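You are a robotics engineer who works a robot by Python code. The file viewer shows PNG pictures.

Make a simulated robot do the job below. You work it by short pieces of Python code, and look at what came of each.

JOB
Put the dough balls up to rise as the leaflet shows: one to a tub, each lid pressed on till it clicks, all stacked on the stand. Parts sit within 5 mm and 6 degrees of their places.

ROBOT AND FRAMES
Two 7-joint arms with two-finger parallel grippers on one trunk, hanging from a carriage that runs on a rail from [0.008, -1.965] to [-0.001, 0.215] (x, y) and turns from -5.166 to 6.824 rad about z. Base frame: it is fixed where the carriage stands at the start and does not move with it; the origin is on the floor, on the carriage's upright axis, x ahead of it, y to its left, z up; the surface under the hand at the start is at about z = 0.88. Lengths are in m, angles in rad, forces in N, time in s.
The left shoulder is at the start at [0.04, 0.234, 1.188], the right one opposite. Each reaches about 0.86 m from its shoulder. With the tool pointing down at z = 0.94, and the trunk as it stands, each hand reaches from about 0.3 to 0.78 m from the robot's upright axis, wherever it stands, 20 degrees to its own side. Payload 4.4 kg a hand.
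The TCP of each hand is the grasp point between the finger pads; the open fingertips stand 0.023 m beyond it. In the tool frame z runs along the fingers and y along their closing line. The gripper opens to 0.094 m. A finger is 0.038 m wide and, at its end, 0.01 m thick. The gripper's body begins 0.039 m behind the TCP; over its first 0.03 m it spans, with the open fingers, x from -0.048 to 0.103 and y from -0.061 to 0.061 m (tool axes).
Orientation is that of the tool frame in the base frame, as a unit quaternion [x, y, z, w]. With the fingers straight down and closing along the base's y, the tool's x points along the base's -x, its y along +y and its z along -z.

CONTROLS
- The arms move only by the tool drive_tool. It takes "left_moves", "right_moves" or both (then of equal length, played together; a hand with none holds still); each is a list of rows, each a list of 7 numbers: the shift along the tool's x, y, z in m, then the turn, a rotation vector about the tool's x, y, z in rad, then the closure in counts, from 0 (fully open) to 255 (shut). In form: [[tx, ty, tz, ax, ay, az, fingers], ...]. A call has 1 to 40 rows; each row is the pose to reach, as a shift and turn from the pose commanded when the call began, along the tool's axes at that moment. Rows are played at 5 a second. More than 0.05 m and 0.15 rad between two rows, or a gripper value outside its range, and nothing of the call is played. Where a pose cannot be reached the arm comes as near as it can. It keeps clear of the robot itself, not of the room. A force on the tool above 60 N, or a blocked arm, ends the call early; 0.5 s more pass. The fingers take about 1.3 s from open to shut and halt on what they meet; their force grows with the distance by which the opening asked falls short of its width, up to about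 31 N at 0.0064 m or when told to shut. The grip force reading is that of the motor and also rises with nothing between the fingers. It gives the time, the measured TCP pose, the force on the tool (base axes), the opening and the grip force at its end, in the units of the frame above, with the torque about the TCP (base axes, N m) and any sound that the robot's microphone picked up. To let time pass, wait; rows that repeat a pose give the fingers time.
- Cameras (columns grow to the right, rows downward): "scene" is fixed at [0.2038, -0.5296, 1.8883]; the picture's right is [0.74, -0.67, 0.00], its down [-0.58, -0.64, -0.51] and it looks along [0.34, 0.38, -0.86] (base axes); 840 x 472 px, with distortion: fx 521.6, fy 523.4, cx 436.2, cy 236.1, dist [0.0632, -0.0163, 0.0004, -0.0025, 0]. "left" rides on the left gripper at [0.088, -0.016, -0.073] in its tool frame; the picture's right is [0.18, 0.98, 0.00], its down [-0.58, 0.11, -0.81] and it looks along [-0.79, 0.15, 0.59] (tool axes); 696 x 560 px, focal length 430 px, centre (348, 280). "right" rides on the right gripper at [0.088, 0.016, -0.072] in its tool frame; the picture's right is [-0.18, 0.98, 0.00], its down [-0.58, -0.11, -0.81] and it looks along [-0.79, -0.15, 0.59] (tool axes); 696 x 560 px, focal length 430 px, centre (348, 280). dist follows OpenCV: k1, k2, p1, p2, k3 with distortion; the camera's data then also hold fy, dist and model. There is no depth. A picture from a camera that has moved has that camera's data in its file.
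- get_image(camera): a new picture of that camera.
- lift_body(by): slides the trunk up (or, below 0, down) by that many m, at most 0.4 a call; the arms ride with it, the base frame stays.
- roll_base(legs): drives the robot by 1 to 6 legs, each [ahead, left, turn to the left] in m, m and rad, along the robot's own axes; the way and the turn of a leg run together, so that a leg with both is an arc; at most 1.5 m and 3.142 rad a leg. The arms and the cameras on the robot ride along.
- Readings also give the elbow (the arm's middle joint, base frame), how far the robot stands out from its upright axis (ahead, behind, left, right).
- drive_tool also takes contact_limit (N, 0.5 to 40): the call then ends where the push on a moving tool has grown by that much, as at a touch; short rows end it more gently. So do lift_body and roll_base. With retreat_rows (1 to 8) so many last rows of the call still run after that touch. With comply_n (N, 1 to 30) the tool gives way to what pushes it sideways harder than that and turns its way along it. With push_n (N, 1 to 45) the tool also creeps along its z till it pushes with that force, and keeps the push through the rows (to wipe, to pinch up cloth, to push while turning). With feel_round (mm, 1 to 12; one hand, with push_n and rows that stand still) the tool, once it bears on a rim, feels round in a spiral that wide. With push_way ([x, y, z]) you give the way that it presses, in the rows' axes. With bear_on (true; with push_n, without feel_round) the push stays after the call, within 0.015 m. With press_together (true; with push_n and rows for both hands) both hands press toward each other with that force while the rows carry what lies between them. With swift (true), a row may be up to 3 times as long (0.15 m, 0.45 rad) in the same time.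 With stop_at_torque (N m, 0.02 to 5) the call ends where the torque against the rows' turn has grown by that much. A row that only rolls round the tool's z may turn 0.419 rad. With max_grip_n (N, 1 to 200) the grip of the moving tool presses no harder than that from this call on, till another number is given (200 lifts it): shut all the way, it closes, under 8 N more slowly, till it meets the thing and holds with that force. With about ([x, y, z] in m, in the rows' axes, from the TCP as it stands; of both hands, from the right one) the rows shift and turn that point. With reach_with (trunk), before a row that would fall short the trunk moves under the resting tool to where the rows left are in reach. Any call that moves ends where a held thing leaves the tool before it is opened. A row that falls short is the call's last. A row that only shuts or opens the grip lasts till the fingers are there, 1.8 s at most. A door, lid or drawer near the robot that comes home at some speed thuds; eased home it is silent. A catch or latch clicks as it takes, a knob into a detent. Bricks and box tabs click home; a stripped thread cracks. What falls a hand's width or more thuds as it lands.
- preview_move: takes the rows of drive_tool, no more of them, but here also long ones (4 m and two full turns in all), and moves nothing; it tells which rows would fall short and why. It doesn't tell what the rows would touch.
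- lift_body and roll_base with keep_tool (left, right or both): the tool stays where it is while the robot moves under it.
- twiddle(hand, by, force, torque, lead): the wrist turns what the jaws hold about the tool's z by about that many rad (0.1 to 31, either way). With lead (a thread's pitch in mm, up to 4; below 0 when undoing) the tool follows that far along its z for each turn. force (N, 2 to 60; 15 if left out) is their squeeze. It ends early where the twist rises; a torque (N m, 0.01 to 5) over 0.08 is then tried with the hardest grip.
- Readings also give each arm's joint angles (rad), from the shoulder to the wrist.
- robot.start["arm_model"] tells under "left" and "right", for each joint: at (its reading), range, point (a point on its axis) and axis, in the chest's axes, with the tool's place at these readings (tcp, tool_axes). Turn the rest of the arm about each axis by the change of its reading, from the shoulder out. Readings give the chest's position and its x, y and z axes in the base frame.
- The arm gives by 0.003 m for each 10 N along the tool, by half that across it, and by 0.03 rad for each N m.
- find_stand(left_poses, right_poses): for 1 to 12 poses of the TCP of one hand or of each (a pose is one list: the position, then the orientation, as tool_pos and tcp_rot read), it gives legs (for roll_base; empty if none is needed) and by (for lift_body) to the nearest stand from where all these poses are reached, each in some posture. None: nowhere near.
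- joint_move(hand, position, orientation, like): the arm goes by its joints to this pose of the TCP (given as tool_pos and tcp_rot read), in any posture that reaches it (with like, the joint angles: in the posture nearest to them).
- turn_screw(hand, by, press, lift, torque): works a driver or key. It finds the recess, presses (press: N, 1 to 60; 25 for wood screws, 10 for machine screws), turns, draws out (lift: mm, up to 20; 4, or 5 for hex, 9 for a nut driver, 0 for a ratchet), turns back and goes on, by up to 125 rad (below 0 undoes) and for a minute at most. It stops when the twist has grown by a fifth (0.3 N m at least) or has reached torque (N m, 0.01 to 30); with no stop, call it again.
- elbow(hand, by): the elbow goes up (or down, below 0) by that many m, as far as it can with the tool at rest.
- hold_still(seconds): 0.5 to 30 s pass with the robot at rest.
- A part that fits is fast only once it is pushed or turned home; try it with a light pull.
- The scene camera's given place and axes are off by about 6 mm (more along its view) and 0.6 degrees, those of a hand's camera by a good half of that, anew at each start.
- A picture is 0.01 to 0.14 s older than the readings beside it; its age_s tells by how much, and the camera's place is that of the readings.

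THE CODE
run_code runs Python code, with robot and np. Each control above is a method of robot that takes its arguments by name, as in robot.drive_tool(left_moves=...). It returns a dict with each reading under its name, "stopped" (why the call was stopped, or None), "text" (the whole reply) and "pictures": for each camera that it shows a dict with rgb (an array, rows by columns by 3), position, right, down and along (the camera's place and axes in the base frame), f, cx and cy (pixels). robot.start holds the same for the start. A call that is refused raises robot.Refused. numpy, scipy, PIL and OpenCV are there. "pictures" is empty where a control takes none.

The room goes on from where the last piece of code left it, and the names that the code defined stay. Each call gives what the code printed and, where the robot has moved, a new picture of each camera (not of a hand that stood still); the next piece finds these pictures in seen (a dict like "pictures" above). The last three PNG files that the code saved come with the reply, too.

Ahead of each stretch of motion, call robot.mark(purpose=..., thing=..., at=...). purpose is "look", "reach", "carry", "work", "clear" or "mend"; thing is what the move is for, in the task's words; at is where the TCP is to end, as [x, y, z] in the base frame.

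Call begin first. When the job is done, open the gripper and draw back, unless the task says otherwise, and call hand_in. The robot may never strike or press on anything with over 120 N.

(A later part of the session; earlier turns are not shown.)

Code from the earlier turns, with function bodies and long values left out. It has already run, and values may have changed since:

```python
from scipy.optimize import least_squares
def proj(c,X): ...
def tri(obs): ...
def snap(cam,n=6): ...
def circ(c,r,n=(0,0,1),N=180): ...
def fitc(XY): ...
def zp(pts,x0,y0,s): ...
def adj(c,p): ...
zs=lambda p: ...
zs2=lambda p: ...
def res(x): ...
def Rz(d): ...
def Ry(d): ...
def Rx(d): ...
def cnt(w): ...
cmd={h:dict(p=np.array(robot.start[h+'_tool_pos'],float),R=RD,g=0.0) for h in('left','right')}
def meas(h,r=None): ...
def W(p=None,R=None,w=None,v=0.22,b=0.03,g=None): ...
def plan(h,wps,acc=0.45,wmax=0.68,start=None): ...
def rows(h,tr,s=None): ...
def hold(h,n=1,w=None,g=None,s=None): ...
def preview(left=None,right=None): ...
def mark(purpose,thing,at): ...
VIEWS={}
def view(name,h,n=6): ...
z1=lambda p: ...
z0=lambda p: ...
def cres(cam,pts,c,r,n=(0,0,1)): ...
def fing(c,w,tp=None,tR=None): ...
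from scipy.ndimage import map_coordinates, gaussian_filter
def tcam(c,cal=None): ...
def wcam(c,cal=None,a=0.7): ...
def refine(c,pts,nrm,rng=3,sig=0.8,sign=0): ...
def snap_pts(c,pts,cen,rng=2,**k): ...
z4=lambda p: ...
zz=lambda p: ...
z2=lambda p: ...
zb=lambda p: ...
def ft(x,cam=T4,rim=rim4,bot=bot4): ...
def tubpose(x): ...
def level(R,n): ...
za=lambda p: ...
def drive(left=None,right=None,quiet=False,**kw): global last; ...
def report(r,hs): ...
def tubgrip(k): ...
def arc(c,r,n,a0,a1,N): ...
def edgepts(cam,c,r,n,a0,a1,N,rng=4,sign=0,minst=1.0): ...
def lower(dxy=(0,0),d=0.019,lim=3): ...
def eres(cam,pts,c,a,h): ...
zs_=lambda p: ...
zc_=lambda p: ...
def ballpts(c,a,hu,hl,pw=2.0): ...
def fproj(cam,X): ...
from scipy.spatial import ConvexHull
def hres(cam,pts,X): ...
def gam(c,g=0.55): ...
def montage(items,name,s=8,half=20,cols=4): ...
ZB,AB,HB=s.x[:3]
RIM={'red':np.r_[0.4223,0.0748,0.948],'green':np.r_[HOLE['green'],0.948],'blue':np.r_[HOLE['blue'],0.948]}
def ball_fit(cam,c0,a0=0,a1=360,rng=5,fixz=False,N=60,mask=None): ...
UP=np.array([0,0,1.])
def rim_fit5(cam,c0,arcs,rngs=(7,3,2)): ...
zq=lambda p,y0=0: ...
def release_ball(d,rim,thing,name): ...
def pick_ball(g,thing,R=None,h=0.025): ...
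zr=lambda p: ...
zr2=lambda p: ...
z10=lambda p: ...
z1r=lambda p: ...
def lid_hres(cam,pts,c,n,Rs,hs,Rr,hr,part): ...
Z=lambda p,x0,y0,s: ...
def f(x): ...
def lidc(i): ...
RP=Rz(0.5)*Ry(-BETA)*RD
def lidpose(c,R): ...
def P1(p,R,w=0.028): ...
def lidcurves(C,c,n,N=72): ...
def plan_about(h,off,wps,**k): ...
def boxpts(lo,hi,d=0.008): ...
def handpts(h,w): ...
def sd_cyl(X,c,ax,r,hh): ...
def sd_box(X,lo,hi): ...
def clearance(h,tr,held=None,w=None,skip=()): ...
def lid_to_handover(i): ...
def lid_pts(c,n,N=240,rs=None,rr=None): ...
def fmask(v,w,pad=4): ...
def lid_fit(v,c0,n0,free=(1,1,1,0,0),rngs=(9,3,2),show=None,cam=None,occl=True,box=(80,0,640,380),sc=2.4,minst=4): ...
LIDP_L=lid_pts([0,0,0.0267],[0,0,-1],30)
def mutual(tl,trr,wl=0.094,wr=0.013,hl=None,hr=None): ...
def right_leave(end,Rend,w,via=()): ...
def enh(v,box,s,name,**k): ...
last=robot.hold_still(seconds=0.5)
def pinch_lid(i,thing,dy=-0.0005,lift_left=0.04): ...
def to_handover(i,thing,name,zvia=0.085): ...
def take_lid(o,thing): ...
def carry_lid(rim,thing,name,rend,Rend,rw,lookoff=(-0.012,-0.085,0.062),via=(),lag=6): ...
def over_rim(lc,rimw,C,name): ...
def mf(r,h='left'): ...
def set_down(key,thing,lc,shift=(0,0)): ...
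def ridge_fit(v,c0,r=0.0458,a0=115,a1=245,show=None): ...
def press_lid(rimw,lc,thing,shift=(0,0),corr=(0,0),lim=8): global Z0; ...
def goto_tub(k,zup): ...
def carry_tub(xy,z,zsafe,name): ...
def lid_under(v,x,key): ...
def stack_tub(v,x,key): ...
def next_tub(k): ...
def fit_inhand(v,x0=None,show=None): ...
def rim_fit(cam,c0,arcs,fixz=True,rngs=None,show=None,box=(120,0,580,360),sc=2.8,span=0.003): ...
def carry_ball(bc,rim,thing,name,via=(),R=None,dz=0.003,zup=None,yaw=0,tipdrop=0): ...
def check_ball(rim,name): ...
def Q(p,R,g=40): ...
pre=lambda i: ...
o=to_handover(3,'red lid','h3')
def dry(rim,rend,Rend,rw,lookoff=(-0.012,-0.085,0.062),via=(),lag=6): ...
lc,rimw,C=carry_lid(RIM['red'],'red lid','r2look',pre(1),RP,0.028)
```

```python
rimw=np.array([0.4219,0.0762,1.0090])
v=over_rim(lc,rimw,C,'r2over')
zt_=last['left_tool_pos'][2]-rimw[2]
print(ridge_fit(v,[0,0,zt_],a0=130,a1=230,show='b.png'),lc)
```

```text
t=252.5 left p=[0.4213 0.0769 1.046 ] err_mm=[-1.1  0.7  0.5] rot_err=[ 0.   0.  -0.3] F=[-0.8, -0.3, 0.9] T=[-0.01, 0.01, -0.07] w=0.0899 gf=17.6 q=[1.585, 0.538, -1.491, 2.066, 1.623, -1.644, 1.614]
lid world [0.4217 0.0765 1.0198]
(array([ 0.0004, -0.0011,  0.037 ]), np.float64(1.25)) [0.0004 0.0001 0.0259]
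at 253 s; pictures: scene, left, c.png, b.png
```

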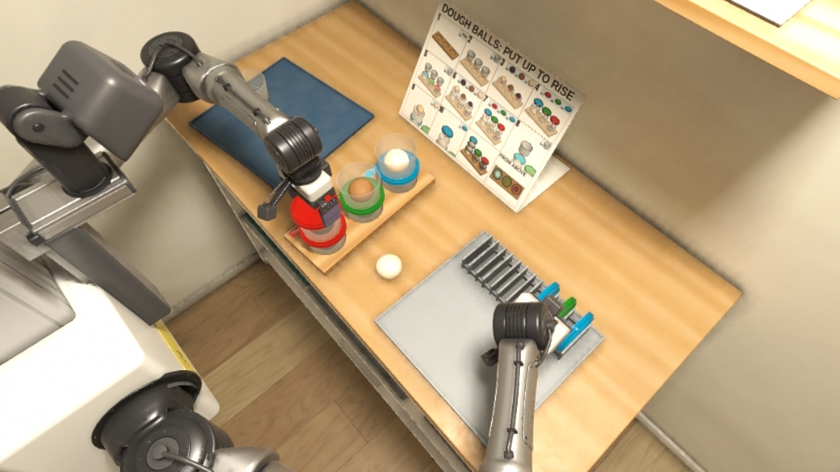

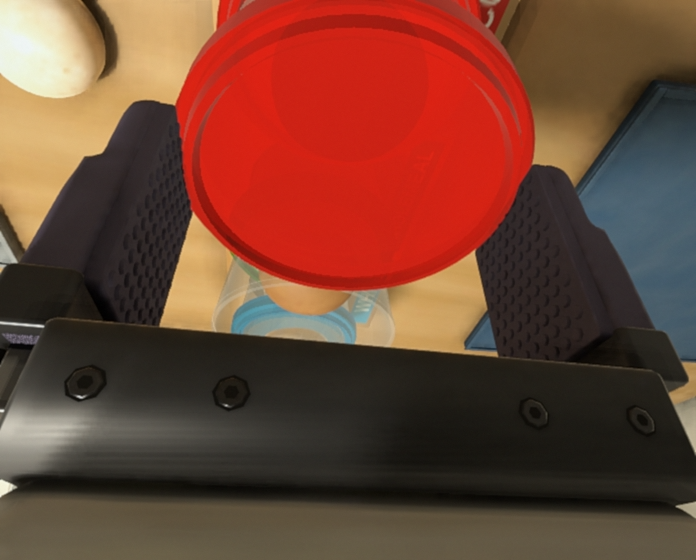

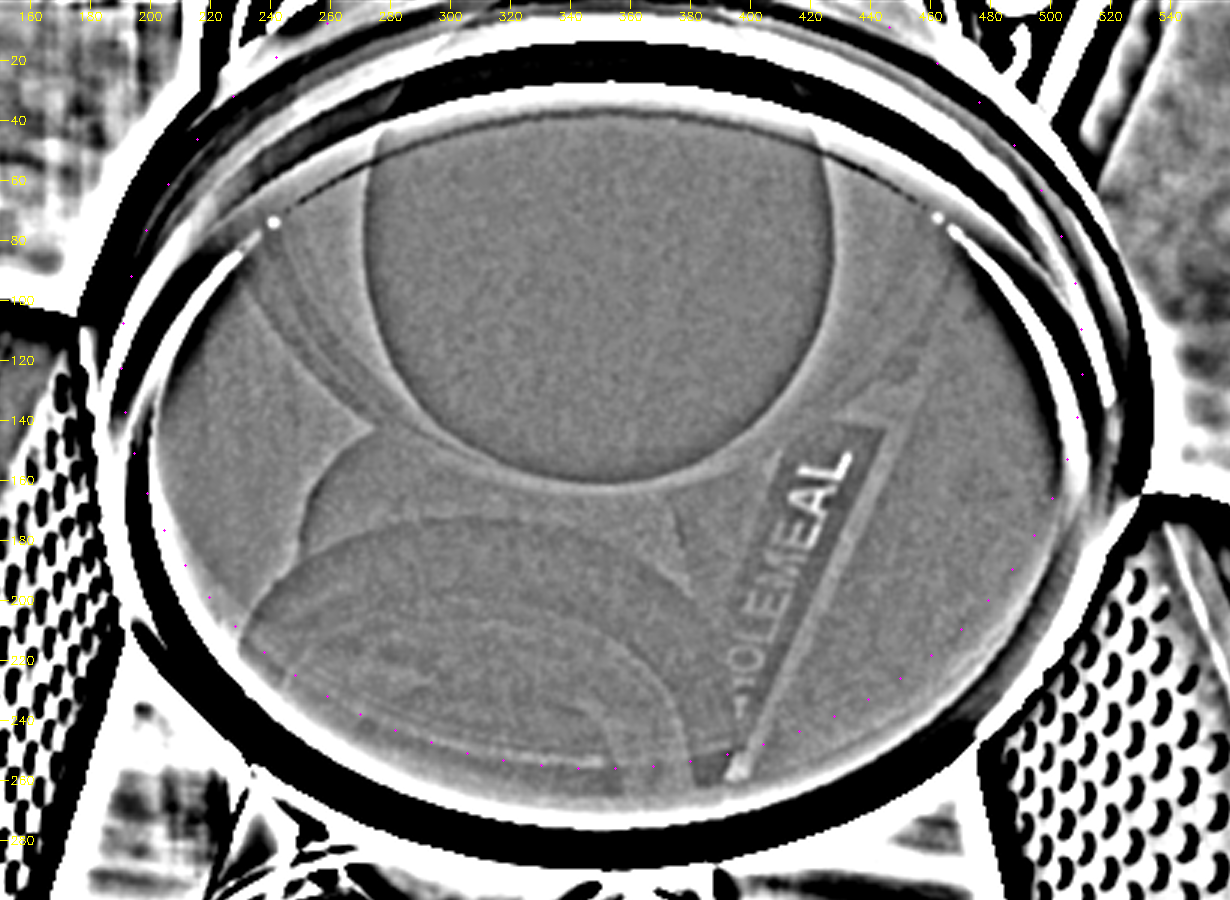

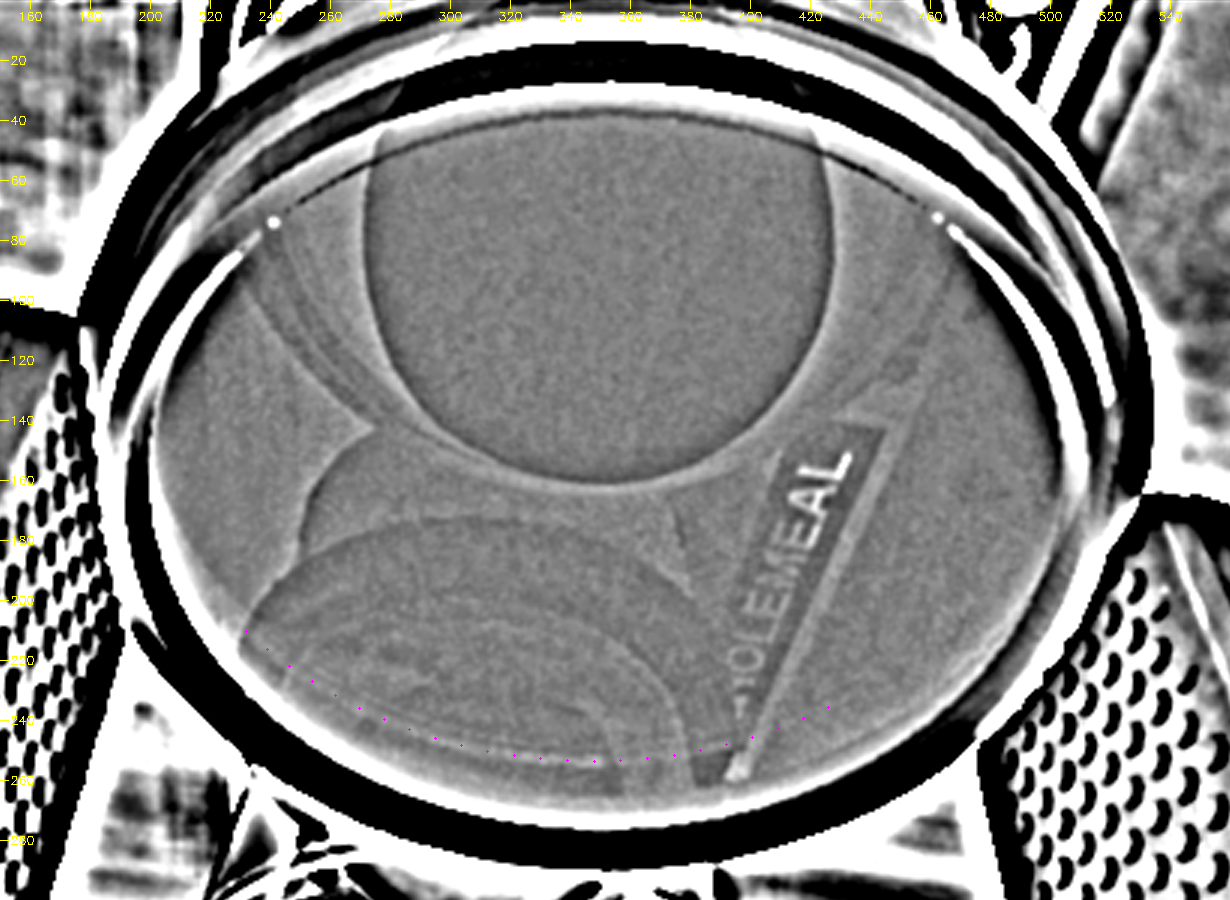

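```python
ok=press_lid(rimw,lc,'red lid',corr=(0,-0.0004)); print(ok)
```

```text
t=255.2 left p=[0.4222 0.0755 1.0365] err_mm=[-0.2 -0.3 -0. ] rot_err=[-0.11 -0.   -0.3 ] F=[-0.8, -0.8, 1.0] T=[0.0, 0.0, -0.03] w=0.0899 gf=18.0 q=[1.567, 0.536, -1.499, 2.066, 1.6, -1.634, 1.614]
   >> heard: snap / stopped in row 10 (left hand): the force on the tool changed by as much as was asked; the commanded pose now lies on the row's line, as far along as the tool got
z over home mm 0.3 snap True
t=256.3 left p=[0.4238 0.0758 1.0351] err_mm=[ 1.4 -0.   5.4] rot_err=[-0.11 -0.12 -0.3 ] F=[-1.1, 0.3, 13.9] T=[-0.03, 0.04, 0.02] w=0.0899 gf=18.0 q=[1.566, 0.536, -1.499, 2.065, 1.597, -1.632, 1.614]
['left_mean force: [-2.0, 0.31, 14.92]']
pressed (array([ 0.0004,  0.0001,  0.026 , -0.0067,  0.0013]), 0.05, 72)
t=257.3 left p=[0.4236 0.0762 1.0389] err_mm=[ 1.2  0.4 -1.8] rot_err=[ 0.   0.  -0.3] F=[-0.1, 0.9, 0.1] T=[0.0, -0.01, -0.01] w=0.0899 gf=17.7 q=[1.571, 0.536, -1.494, 2.065, 1.607, -1.641, 1.614]
lifted (array([ 0.0004,  0.0001,  0.026 , -0.0016,  0.0014]), 0.02, 71)
True
at 257 s; pictures: scene, left, b.png
```

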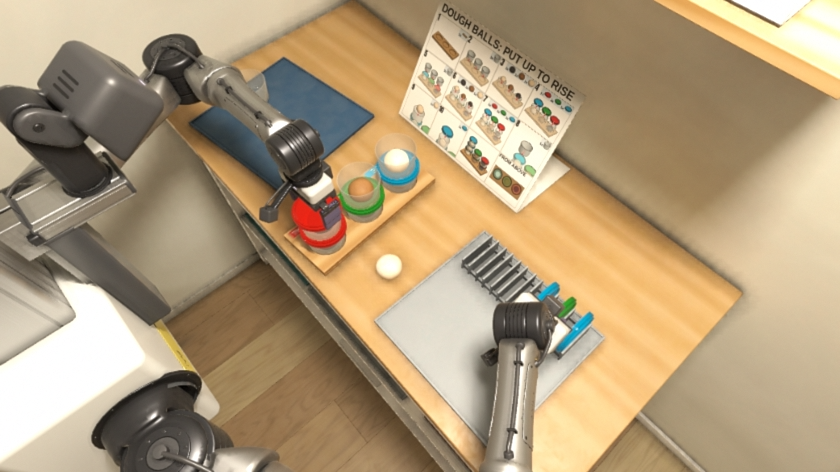

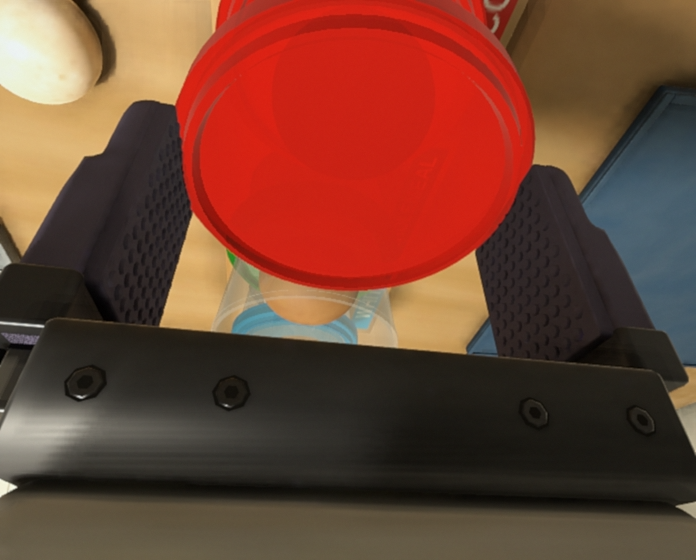

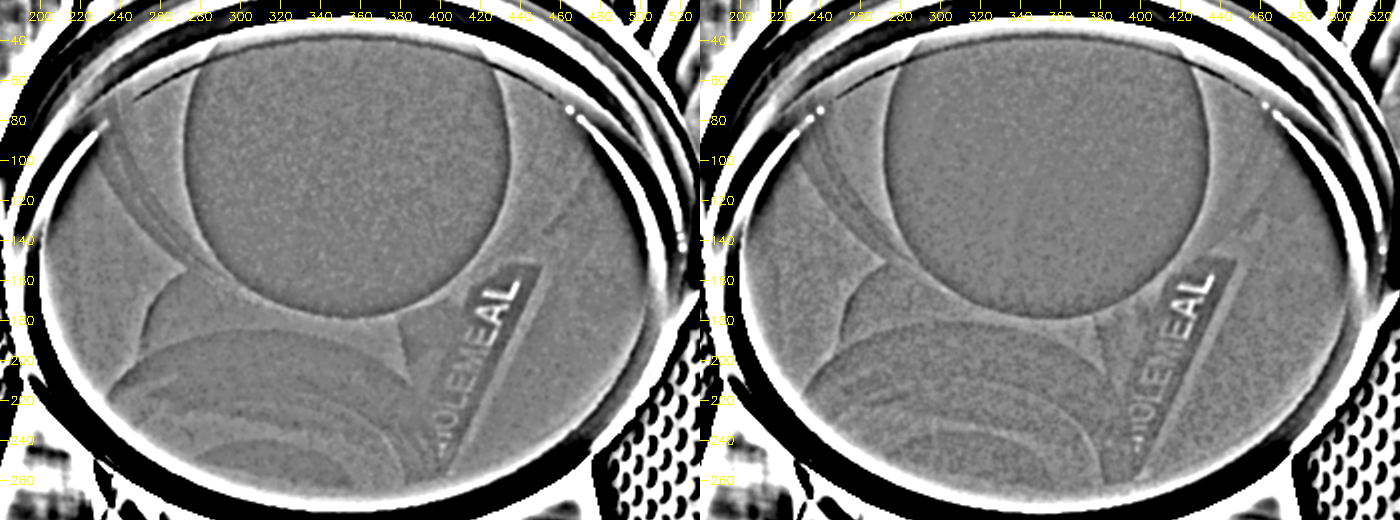

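```python
set_down('red','red lid',lc,shift=(-0.0005,0))
```

```text
t=258.4 left p=[0.4213 0.0758 1.0357] err_mm=[-0.6 -0.  -0.5] rot_err=[-0.11 -0.   -0.3 ] F=[-0.6, -0.6, 3.4] T=[0.03, 0.0, 0.01] w=0.0939 gf=0.1 q=[1.564, 0.536, -1.497, 2.066, 1.6, -1.635, 1.614]
lid rests at [0.4208 0.0758 1.0101] off place mm [-1.8  0. ] tilt [0.1 0.2]
at 258 s; pictures: scene, left
```

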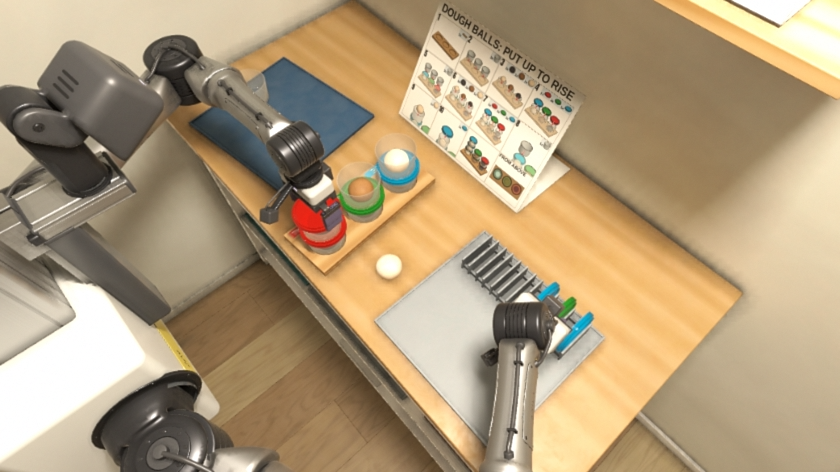

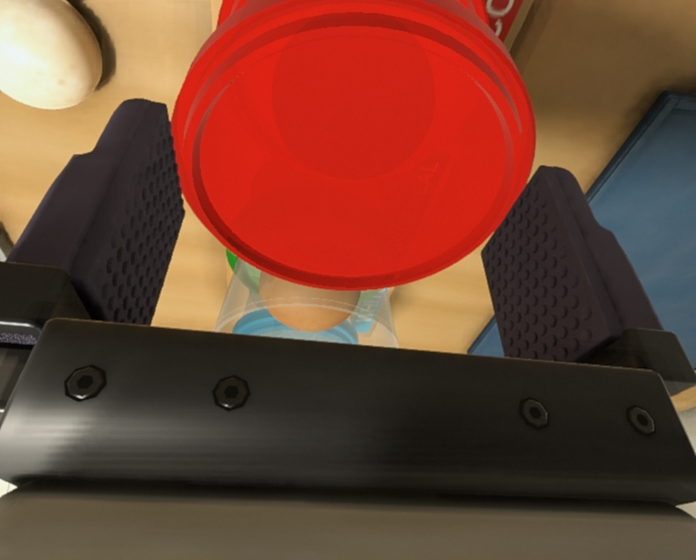

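```python
pinch_lid(1,'green lid',dy=-0.001,lift_left=0.04)
o=to_handover(1,'green lid','h1')
```

```text
t=260.9 right p=[ 0.6128 -0.3928  0.979 ] err_mm=[-0.2  2.   0.2] rot_err=[ 0.33 -0.16 -0.03] F=[0.1, 1.2, 0.4] T=[-0.02, 0.02, -0.04] w=0.0133 gf=17.9 q=[1.489, 1.1, -1.641, 1.703, 1.103, -0.948, 0.763]
{'lid2': (0.009, 6), 'lid0': (0.015, 0)}
3 [0.362, 0.362, 0.362, 0.362, 0.354, 0.334, 0.3, 0.262, 0.227, 0.193, 0.161, 0.136, 0.117, 0.102, 0.083, 0.07, 0.053, 0.037, 0.036, 0.032, 0.025, 0.013, 0.006] {}
t=266.0 left p=[ 0.5588 -0.075   1.0944] err_mm=[-0.4 -1.5 -1.6] rot_err=[-0.11 -0.   -0.3 ] F=[-0.8, -0.8, -0.5] T=[-0.01, 0.01, 0.01] w=0.0942 gf=0.2 q=[1.663, 0.033, -1.47, 1.229, 1.623, -1.7, 1.288]
t=266.0 right p=[ 0.5083 -0.078   1.0578] err_mm=[-0.9  1.4 -0.9] rot_err=[ 0.41 -0.43  0.05] F=[0.2, -0.1, -0.3] T=[0.0, 0.01, -0.03] w=0.0132 gf=18.6 q=[1.682, 0.48, -2.11, 2.255, -0.211, -1.714, 0.443]
(array([-0.0006,  0.    ,  0.0348,  0.    ,  0.    ]), 0.28, 90) (array([-0.0005, -0.    ,  0.035 ,  0.0089, -0.0055]), 0.11, 91)
at 266 s; pictures: scene, right, left, a.png
```

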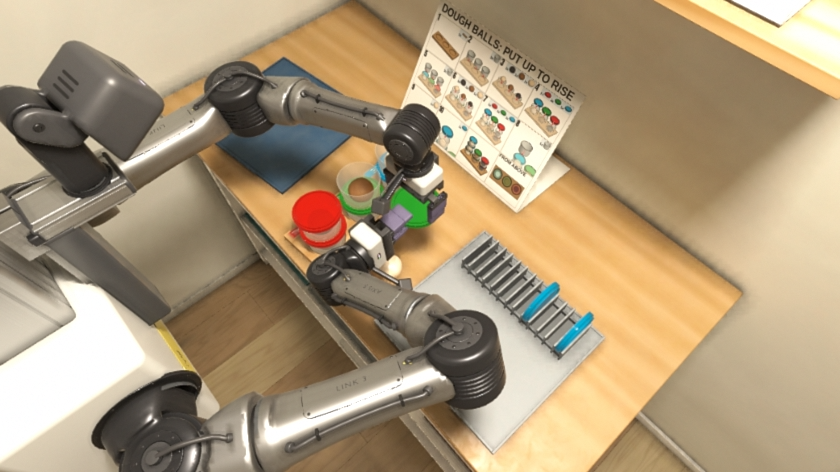

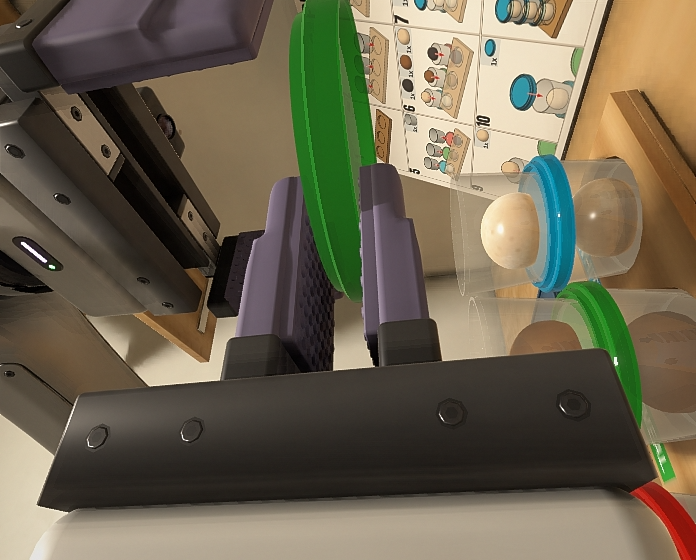

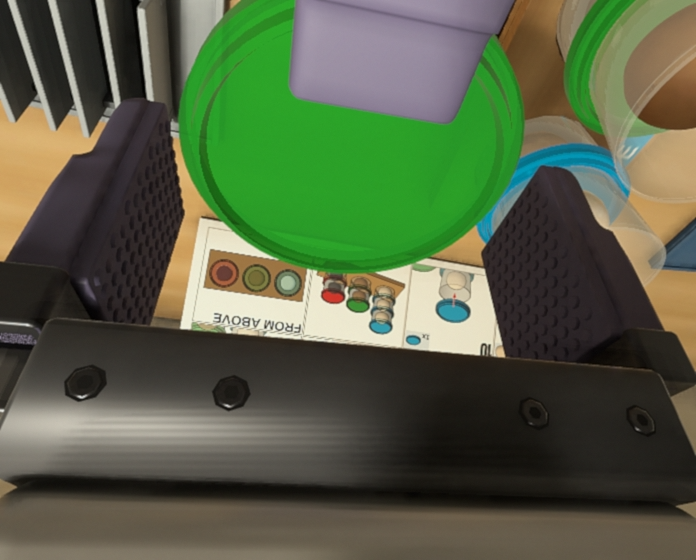

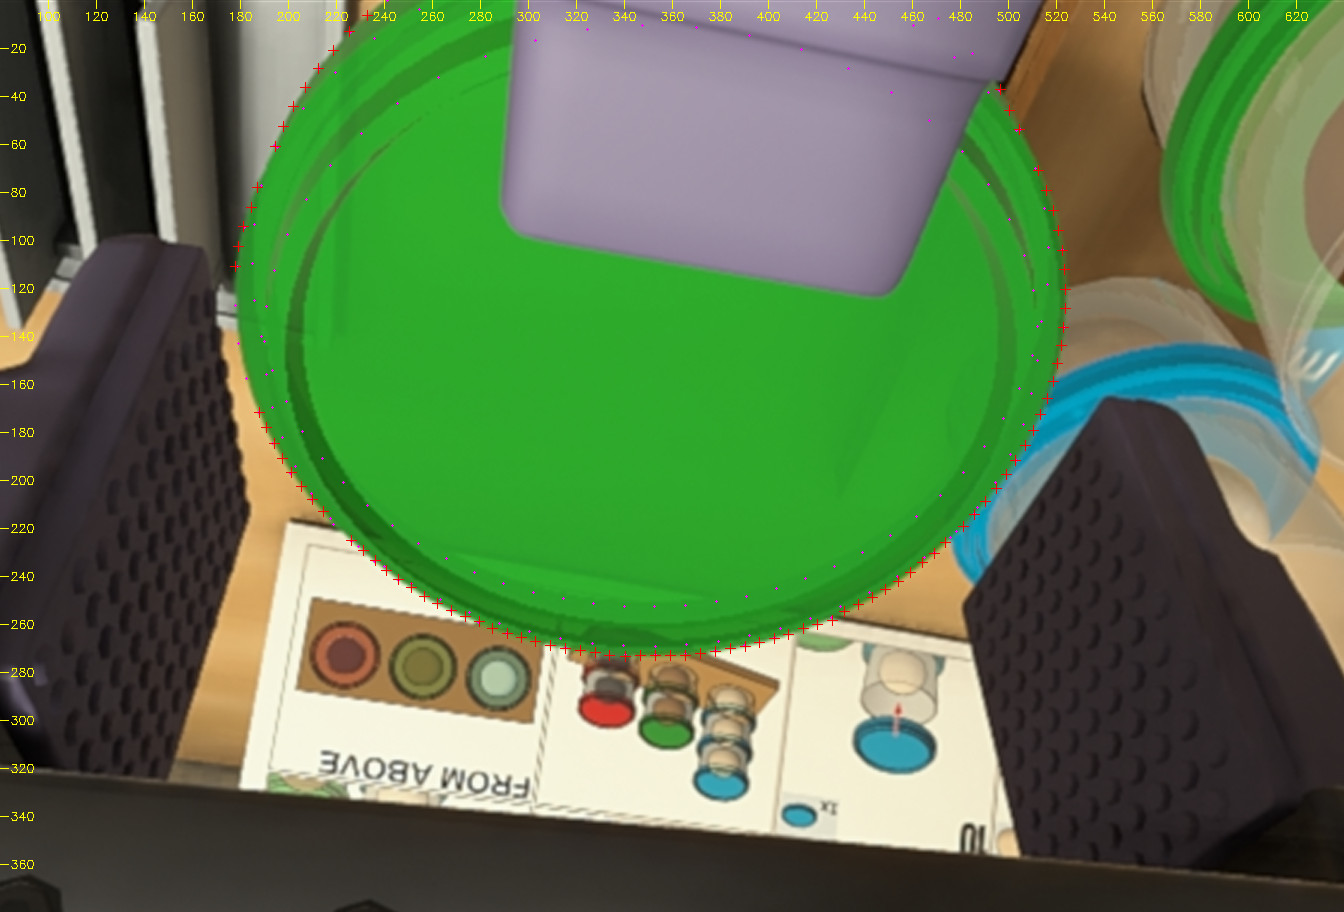

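```python
o[0][2]+=0.0008
take_lid(o,'green lid')
dry(RIM['green'],pre(2),RP,0.028)
```

```text
t=267.5 left p=[ 0.56   -0.0744  1.0848] err_mm=[ 0.2 -1.  -1. ] rot_err=[-0.11 -0.   -0.3 ] F=[0.2, -1.0, 0.8] T=[0.05, -0.01, 0.0] w=0.0941 gf=0.0 q=[1.649, 0.033, -1.477, 1.229, 1.611, -1.689, 1.286]
(array([0.0007, 0.0005, 0.0259, 0.    , 0.    ]), 0.27, 68)
t=268.3 left p=[ 0.56   -0.0742  1.0848] err_mm=[ 0.2 -0.8 -1. ] rot_err=[ 0.11  0.   -0.07] F=[0.0, -0.1, 2.9] T=[0.0, 0.03, 0.0] w=0.0894 gf=18.2 q=[1.649, 0.031, -1.477, 1.227, 1.611, -1.691, 1.286]
11 19 {'lid2': (0.02, 18)} {'green': (0.029, 10)} [0.008, 0.011, 0.019, 0.029, 0.026, 0.029, 0.048, 0.07, 0.077, 0.092, 0.106, 0.118, 0.131, 0.147, 0.167, 0.192, 0.215, 0.229, 0.232]
every row is in reach
at 268 s; pictures: scene, left
```

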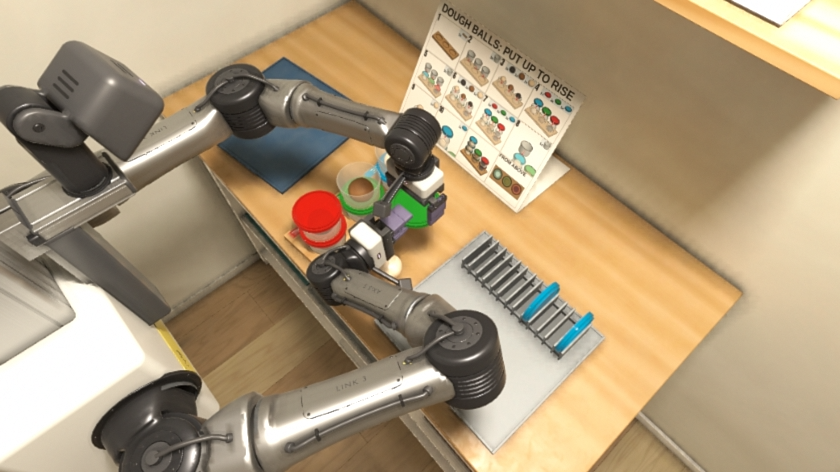

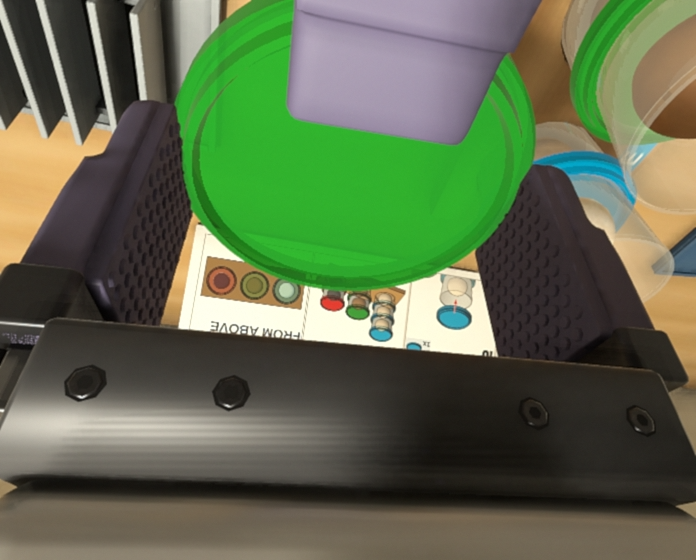

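```python
lc,rimw,C=carry_lid(RIM['green'],'green lid','g2look',pre(2),RP,0.028)
print(lc,rimw)
```

```text
{'lid2': (0.02, 18)} {'green': (0.029, 10)} [0.008, 0.011, 0.019, 0.029, 0.026, 0.029, 0.048, 0.07, 0.077, 0.092, 0.106, 0.118, 0.131, 0.147, 0.167, 0.192, 0.215, 0.229, 0.232]
t=273.4 left p=[ 0.5219 -0.0013  1.0693] err_mm=[-0.4 -1.2 -1.9] rot_err=[ 0.23 -0.1  -0.19] F=[0.3, 0.4, -0.4] T=[-0.02, 0.02, 0.0] w=0.0894 gf=18.0 q=[1.621, 0.267, -1.482, 1.574, 1.62, -1.676, 1.396]
t=273.4 right p=[ 0.5894 -0.3504  1.0128] err_mm=[-0.3  1.6  1.3] rot_err=[ 0.29  0.09 -0.29] F=[0.6, -0.5, 0.6] T=[0.0, 0.0, 0.0] w=0.0281 gf=0.2 q=[1.531, 1.096, -1.604, 1.854, 1.075, -1.08, 0.885]
lid in hand (array([ 0.0008,  0.0001,  0.0258, -0.0019,  0.0013]), 0.16, 67)
rim (array([0.5344, 0.0869, 1.0092]), 0.24, 44) (array([0.5343, 0.0868, 1.0093]), 0.24, 44)
[0.0008 0.0001 0.0258] [0.5344 0.0869 1.0092]
at 273 s; pictures: scene, right, left, a.png
```

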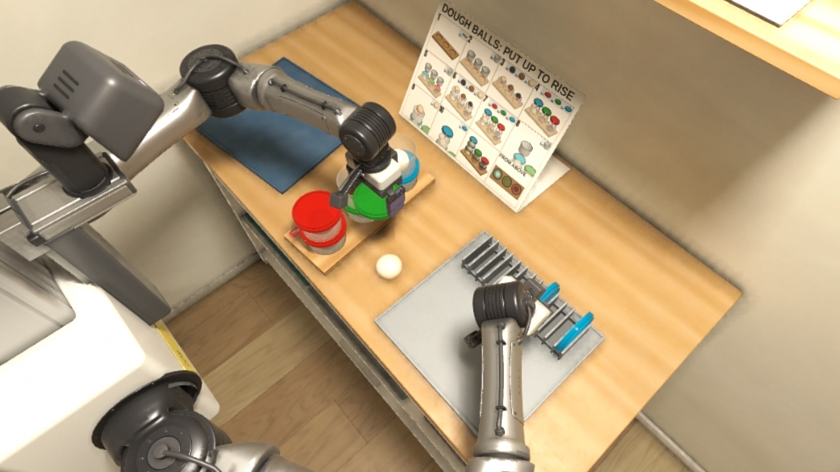

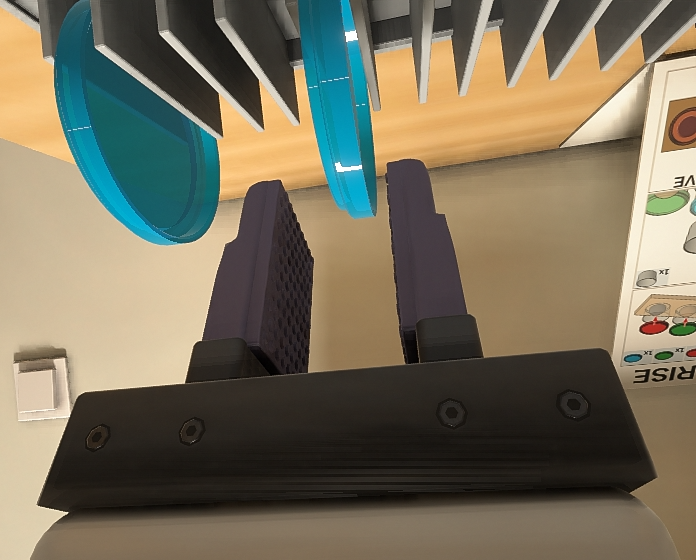

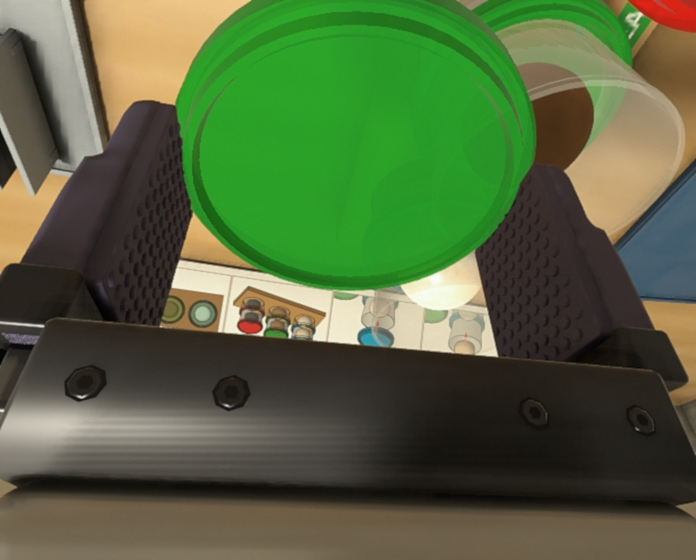

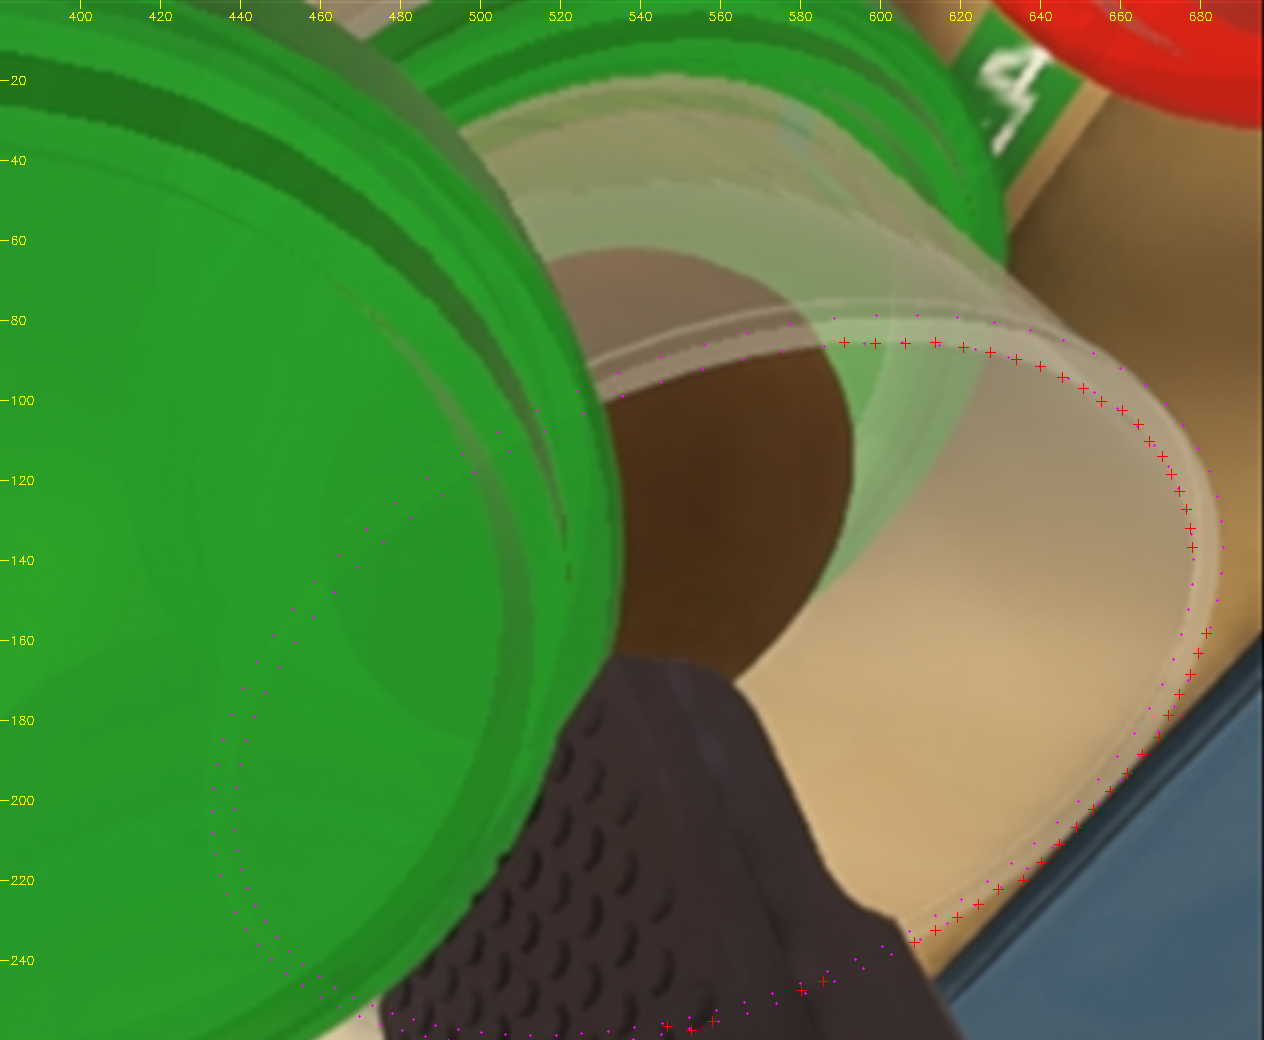

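```python
def lower_edge(vn,c0,pts):
    C_=wcam(VIEWS[vn]); 
    H=fproj(C_,lid_pts(np.array(c0),UP,240)); H=H[ConvexHull(H).vertices]; t=np.roll(H,-1,0)-np.roll(H,1,0); t/=np.linalg.norm(t,axis=1,keepdims=True); nr=np.c_[t[:,1],-t[:,0]]
    ok=((H[:,0]>pts[0])&(H[:,1]>6)&(H[:,1]<pts[1]))|((H[:,0]>470)&(H[:,0]<500)&(H[:,1]>3)&(H[:,1]<20))|((H[:,0]>590)&(H[:,1]>100)&(H[:,1]<140)); e,st=refine(C_,H[ok],nr[ok],5); e=e[st>2]
    s=least_squares(lambda x:hres(C_,e,lid_pts(np.r_[x,c0[2]],UP)),c0[:2],x_scale=.01,loss='soft_l1',f_scale=.7); return s.x,np.median(np.abs(s.fun)),len(e)
print('red',lower_edge('r2look',np.array([0.4222,0.0763,0.949]),(590,50)),'rim 0.4222,0.0759')
print('green',lower_edge('g2look',np.array([0.5338,0.085,0.949]),(590,50)),'rim 0.5344,0.0869')
```

```text
red (array([0.4221, 0.076 ]), np.float64(0.10979064395490923), 32) rim 0.4222,0.0759
green (array([0.5344, 0.0872]), np.float64(0.2867563397822437), 32) rim 0.5344,0.0869
at 273 s; pictures: none, as the robot has not moved
```

```python
rimw=np.array([0.5338,0.0854,1.0092])
v=over_rim(lc,rimw,C,'g2over')
zt_=last['left_tool_pos'][2]-rimw[2]
print(ridge_fit(v,[0,0,zt_],a0=130,a1=230,show='b.png'),ridge_fit(v,[0,0,zt_],a0=115,a1=245),lc)
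```

```text
t=275.2 left p=[0.5348 0.0846 1.0445] err_mm=[ 0.1 -0.9 -1.1] rot_err=[ 0.23 -0.1  -0.19] F=[-0.9, 0.4, -0.3] T=[-0.02, 0.01, -0.01] w=0.0894 gf=17.6 q=[1.585, 0.469, -1.501, 1.67, 1.59, -1.648, 1.286]
lid world [0.5339 0.0854 1.0195]
(array([-0.003 ,  0.0024,  0.0353]), np.float64(2.47)) (array([-0.003 ,  0.0025,  0.0353]), np.float64(2.55)) [0.0008 0.0001 0.0258]
at 275 s; pictures: scene, left, c.png, b.png
```

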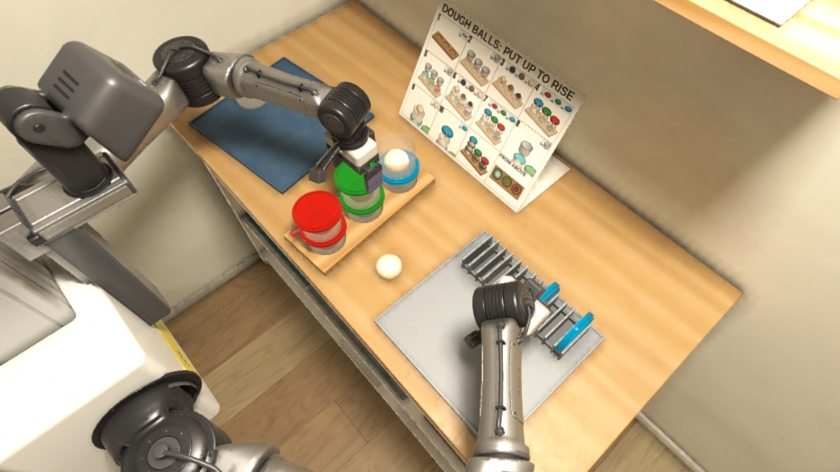

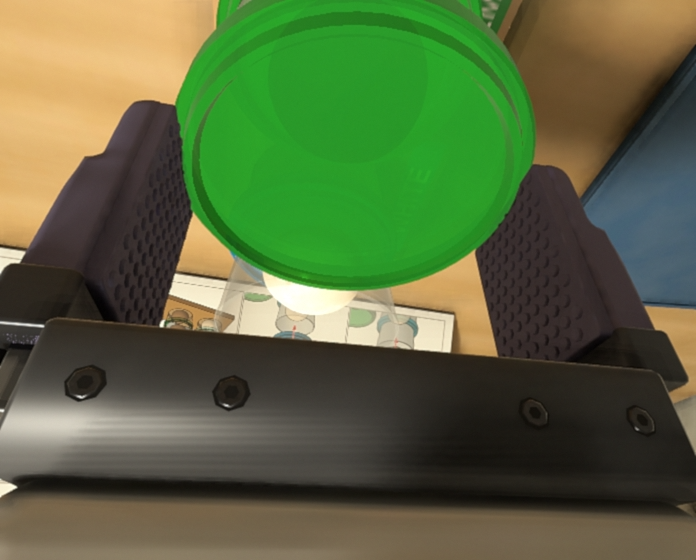

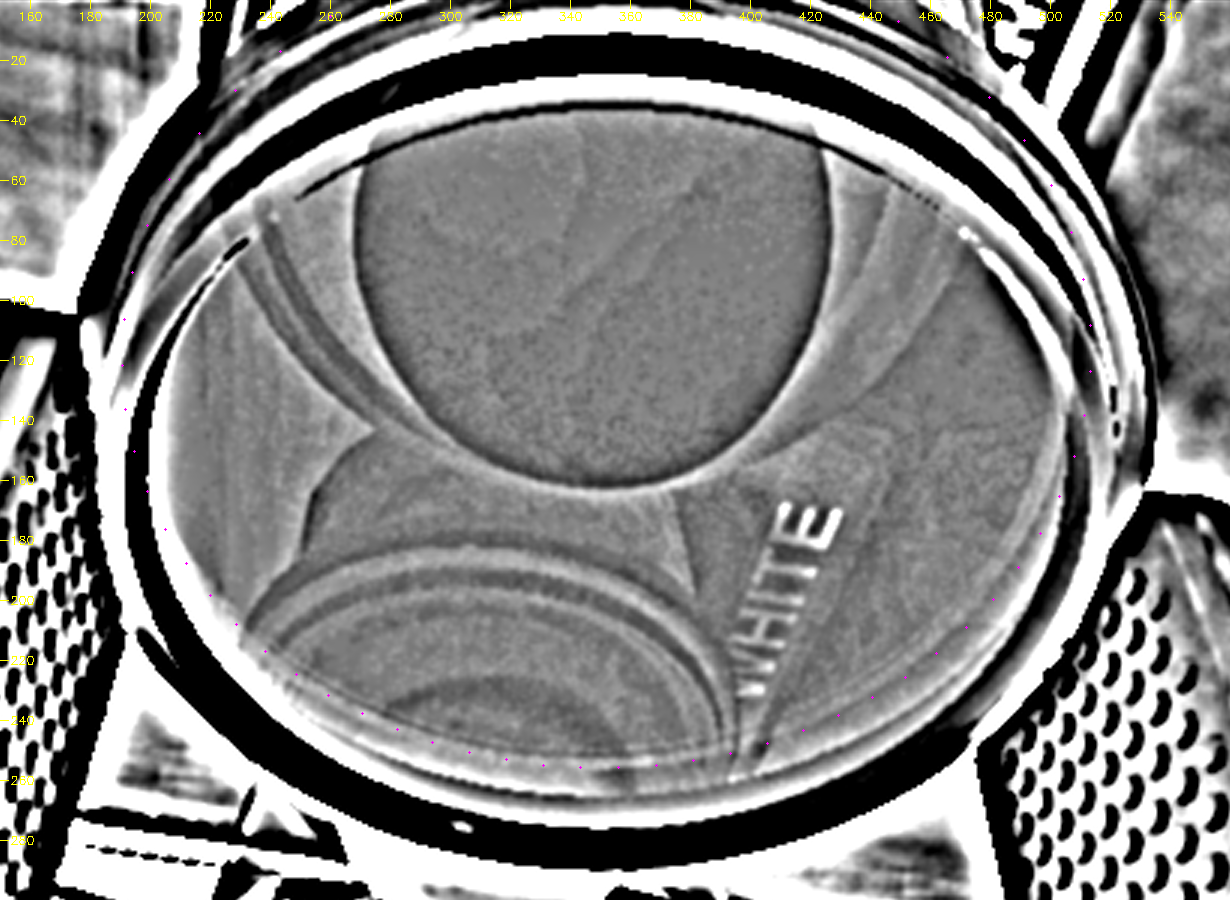

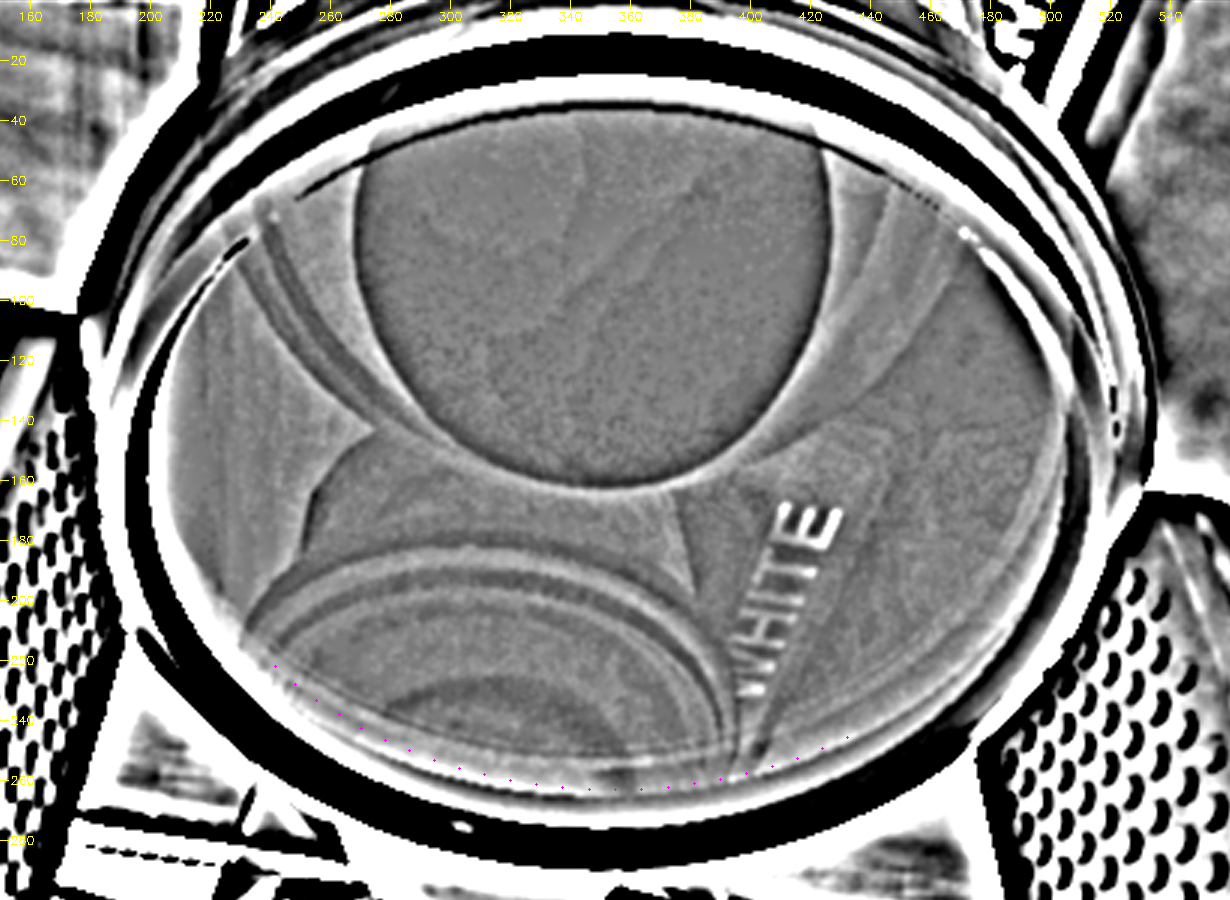

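```python
def ridge2(v,c0,r=0.0458,a0=110,a1=250,sp=0.0016,show=None):
    T=tcam(v); im=v['rgb'].astype(float); g=im[...,0]+2*im[...,1]+2*im[...,2]; hp=np.clip(gaussian_filter(g,0.9)-gaussian_filter(g,3),-3,3)
    n=v['tR'].inv().apply([0,0,1]); best=[]
    for dx in np.arange(-sp,sp+1e-5,0.0001):
        for dy in np.arange(-sp-0.0005,sp+0.00051,0.0001):
            p=fproj(T,arc(np.array(c0)+[dx,dy,0],r,n,a0,a1,120)); best.append((map_coordinates(hp,[p[:,1],p[:,0]],order=1).mean(),dx,dy))
    best.sort(reverse=True); c=np.array(c0)+[best[0][1],best[0][2],0]
    if show: enh(v,(180,120,540,290),3.5,show,curves=[fproj(T,arc(c,r,n,a0,a1,30))])
    return c,round(best[0][0],2)
print(ridge2(v,[0.0008,0.0001,0.0358],a0=112,a1=225,show='b.png'),ridge2(v,[0.0008,0.0001,0.0358],a0=135,a1=248))
```

```text
(array([ 0.0011, -0.0015,  0.0358]), np.float64(2.07)) (array([ 0.0011, -0.0015,  0.0358]), np.float64(2.24))
at 275 s; pictures: b.png
```

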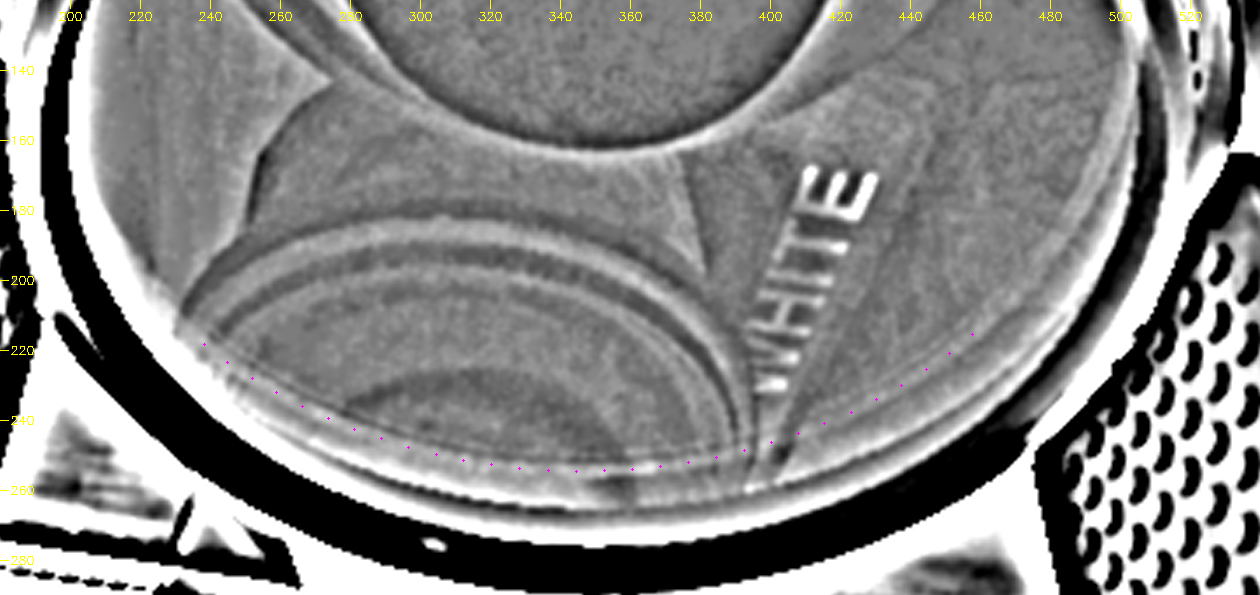

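```python
def ball_thru(v,c0,a0=165,a1=375):
    v2=dict(v); im=v['rgb'].astype(float); g=im[...,0]+2*im[...,1]+2*im[...,2]; g=gaussian_filter(g,0.7)
    T=tcam(v); gy,gx=np.gradient(gaussian_filter(g,0.8)); best=[]
    for dx in np.arange(-0.005,0.0051,0.00025):
        for dy in np.arange(-0.004,0.0041,0.00025):
            c=np.array(c0)+[dx,dy,0]; P=ballpts(np.zeros(3),AB,HB,HB)*[1,1,-1]+c
            H=fproj(T,P); H=H[ConvexHull(H).vertices]; m=H.mean(0); ang=np.degrees(np.arctan2(-(H[:,1]-m[1]),H[:,0]-m[0]))%360; H=H[(ang-a0)%360<=(a1-a0)]
            n=H-m; n/=np.linalg.norm(n,axis=1,keepdims=True)
            s=(map_coordinates(gx,[H[:,1],H[:,0]],order=1)*n[:,0]+map_coordinates(gy,[H[:,1],H[:,0]],order=1)*n[:,1]); best.append((abs(np.clip(s,-3,3).mean()),dx,dy))
    best.sort(reverse=True); return np.array(c0)+[best[0][1],best[0][2],0],round(best[0][0],2)
print('red over',ball_thru(VIEWS['r2over'],[0,0,0.037+0.043]),'pressed',ball_thru(VIEWS['pa'],[0,0,0.0272+0.043]))
print('green over',ball_thru(VIEWS['g2over'],[0,0,0.0358+0.043]))
```

```text
red over (array([-0.0012, -0.0002,  0.08  ]), np.float64(2.83)) pressed (array([-0.0015,  0.001 ,  0.0702]), np.float64(2.67))
green over (array([-0.001 , -0.0007,  0.0788]), np.float64(3.0))
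at 275 s; pictures: none, as the robot has not moved
```

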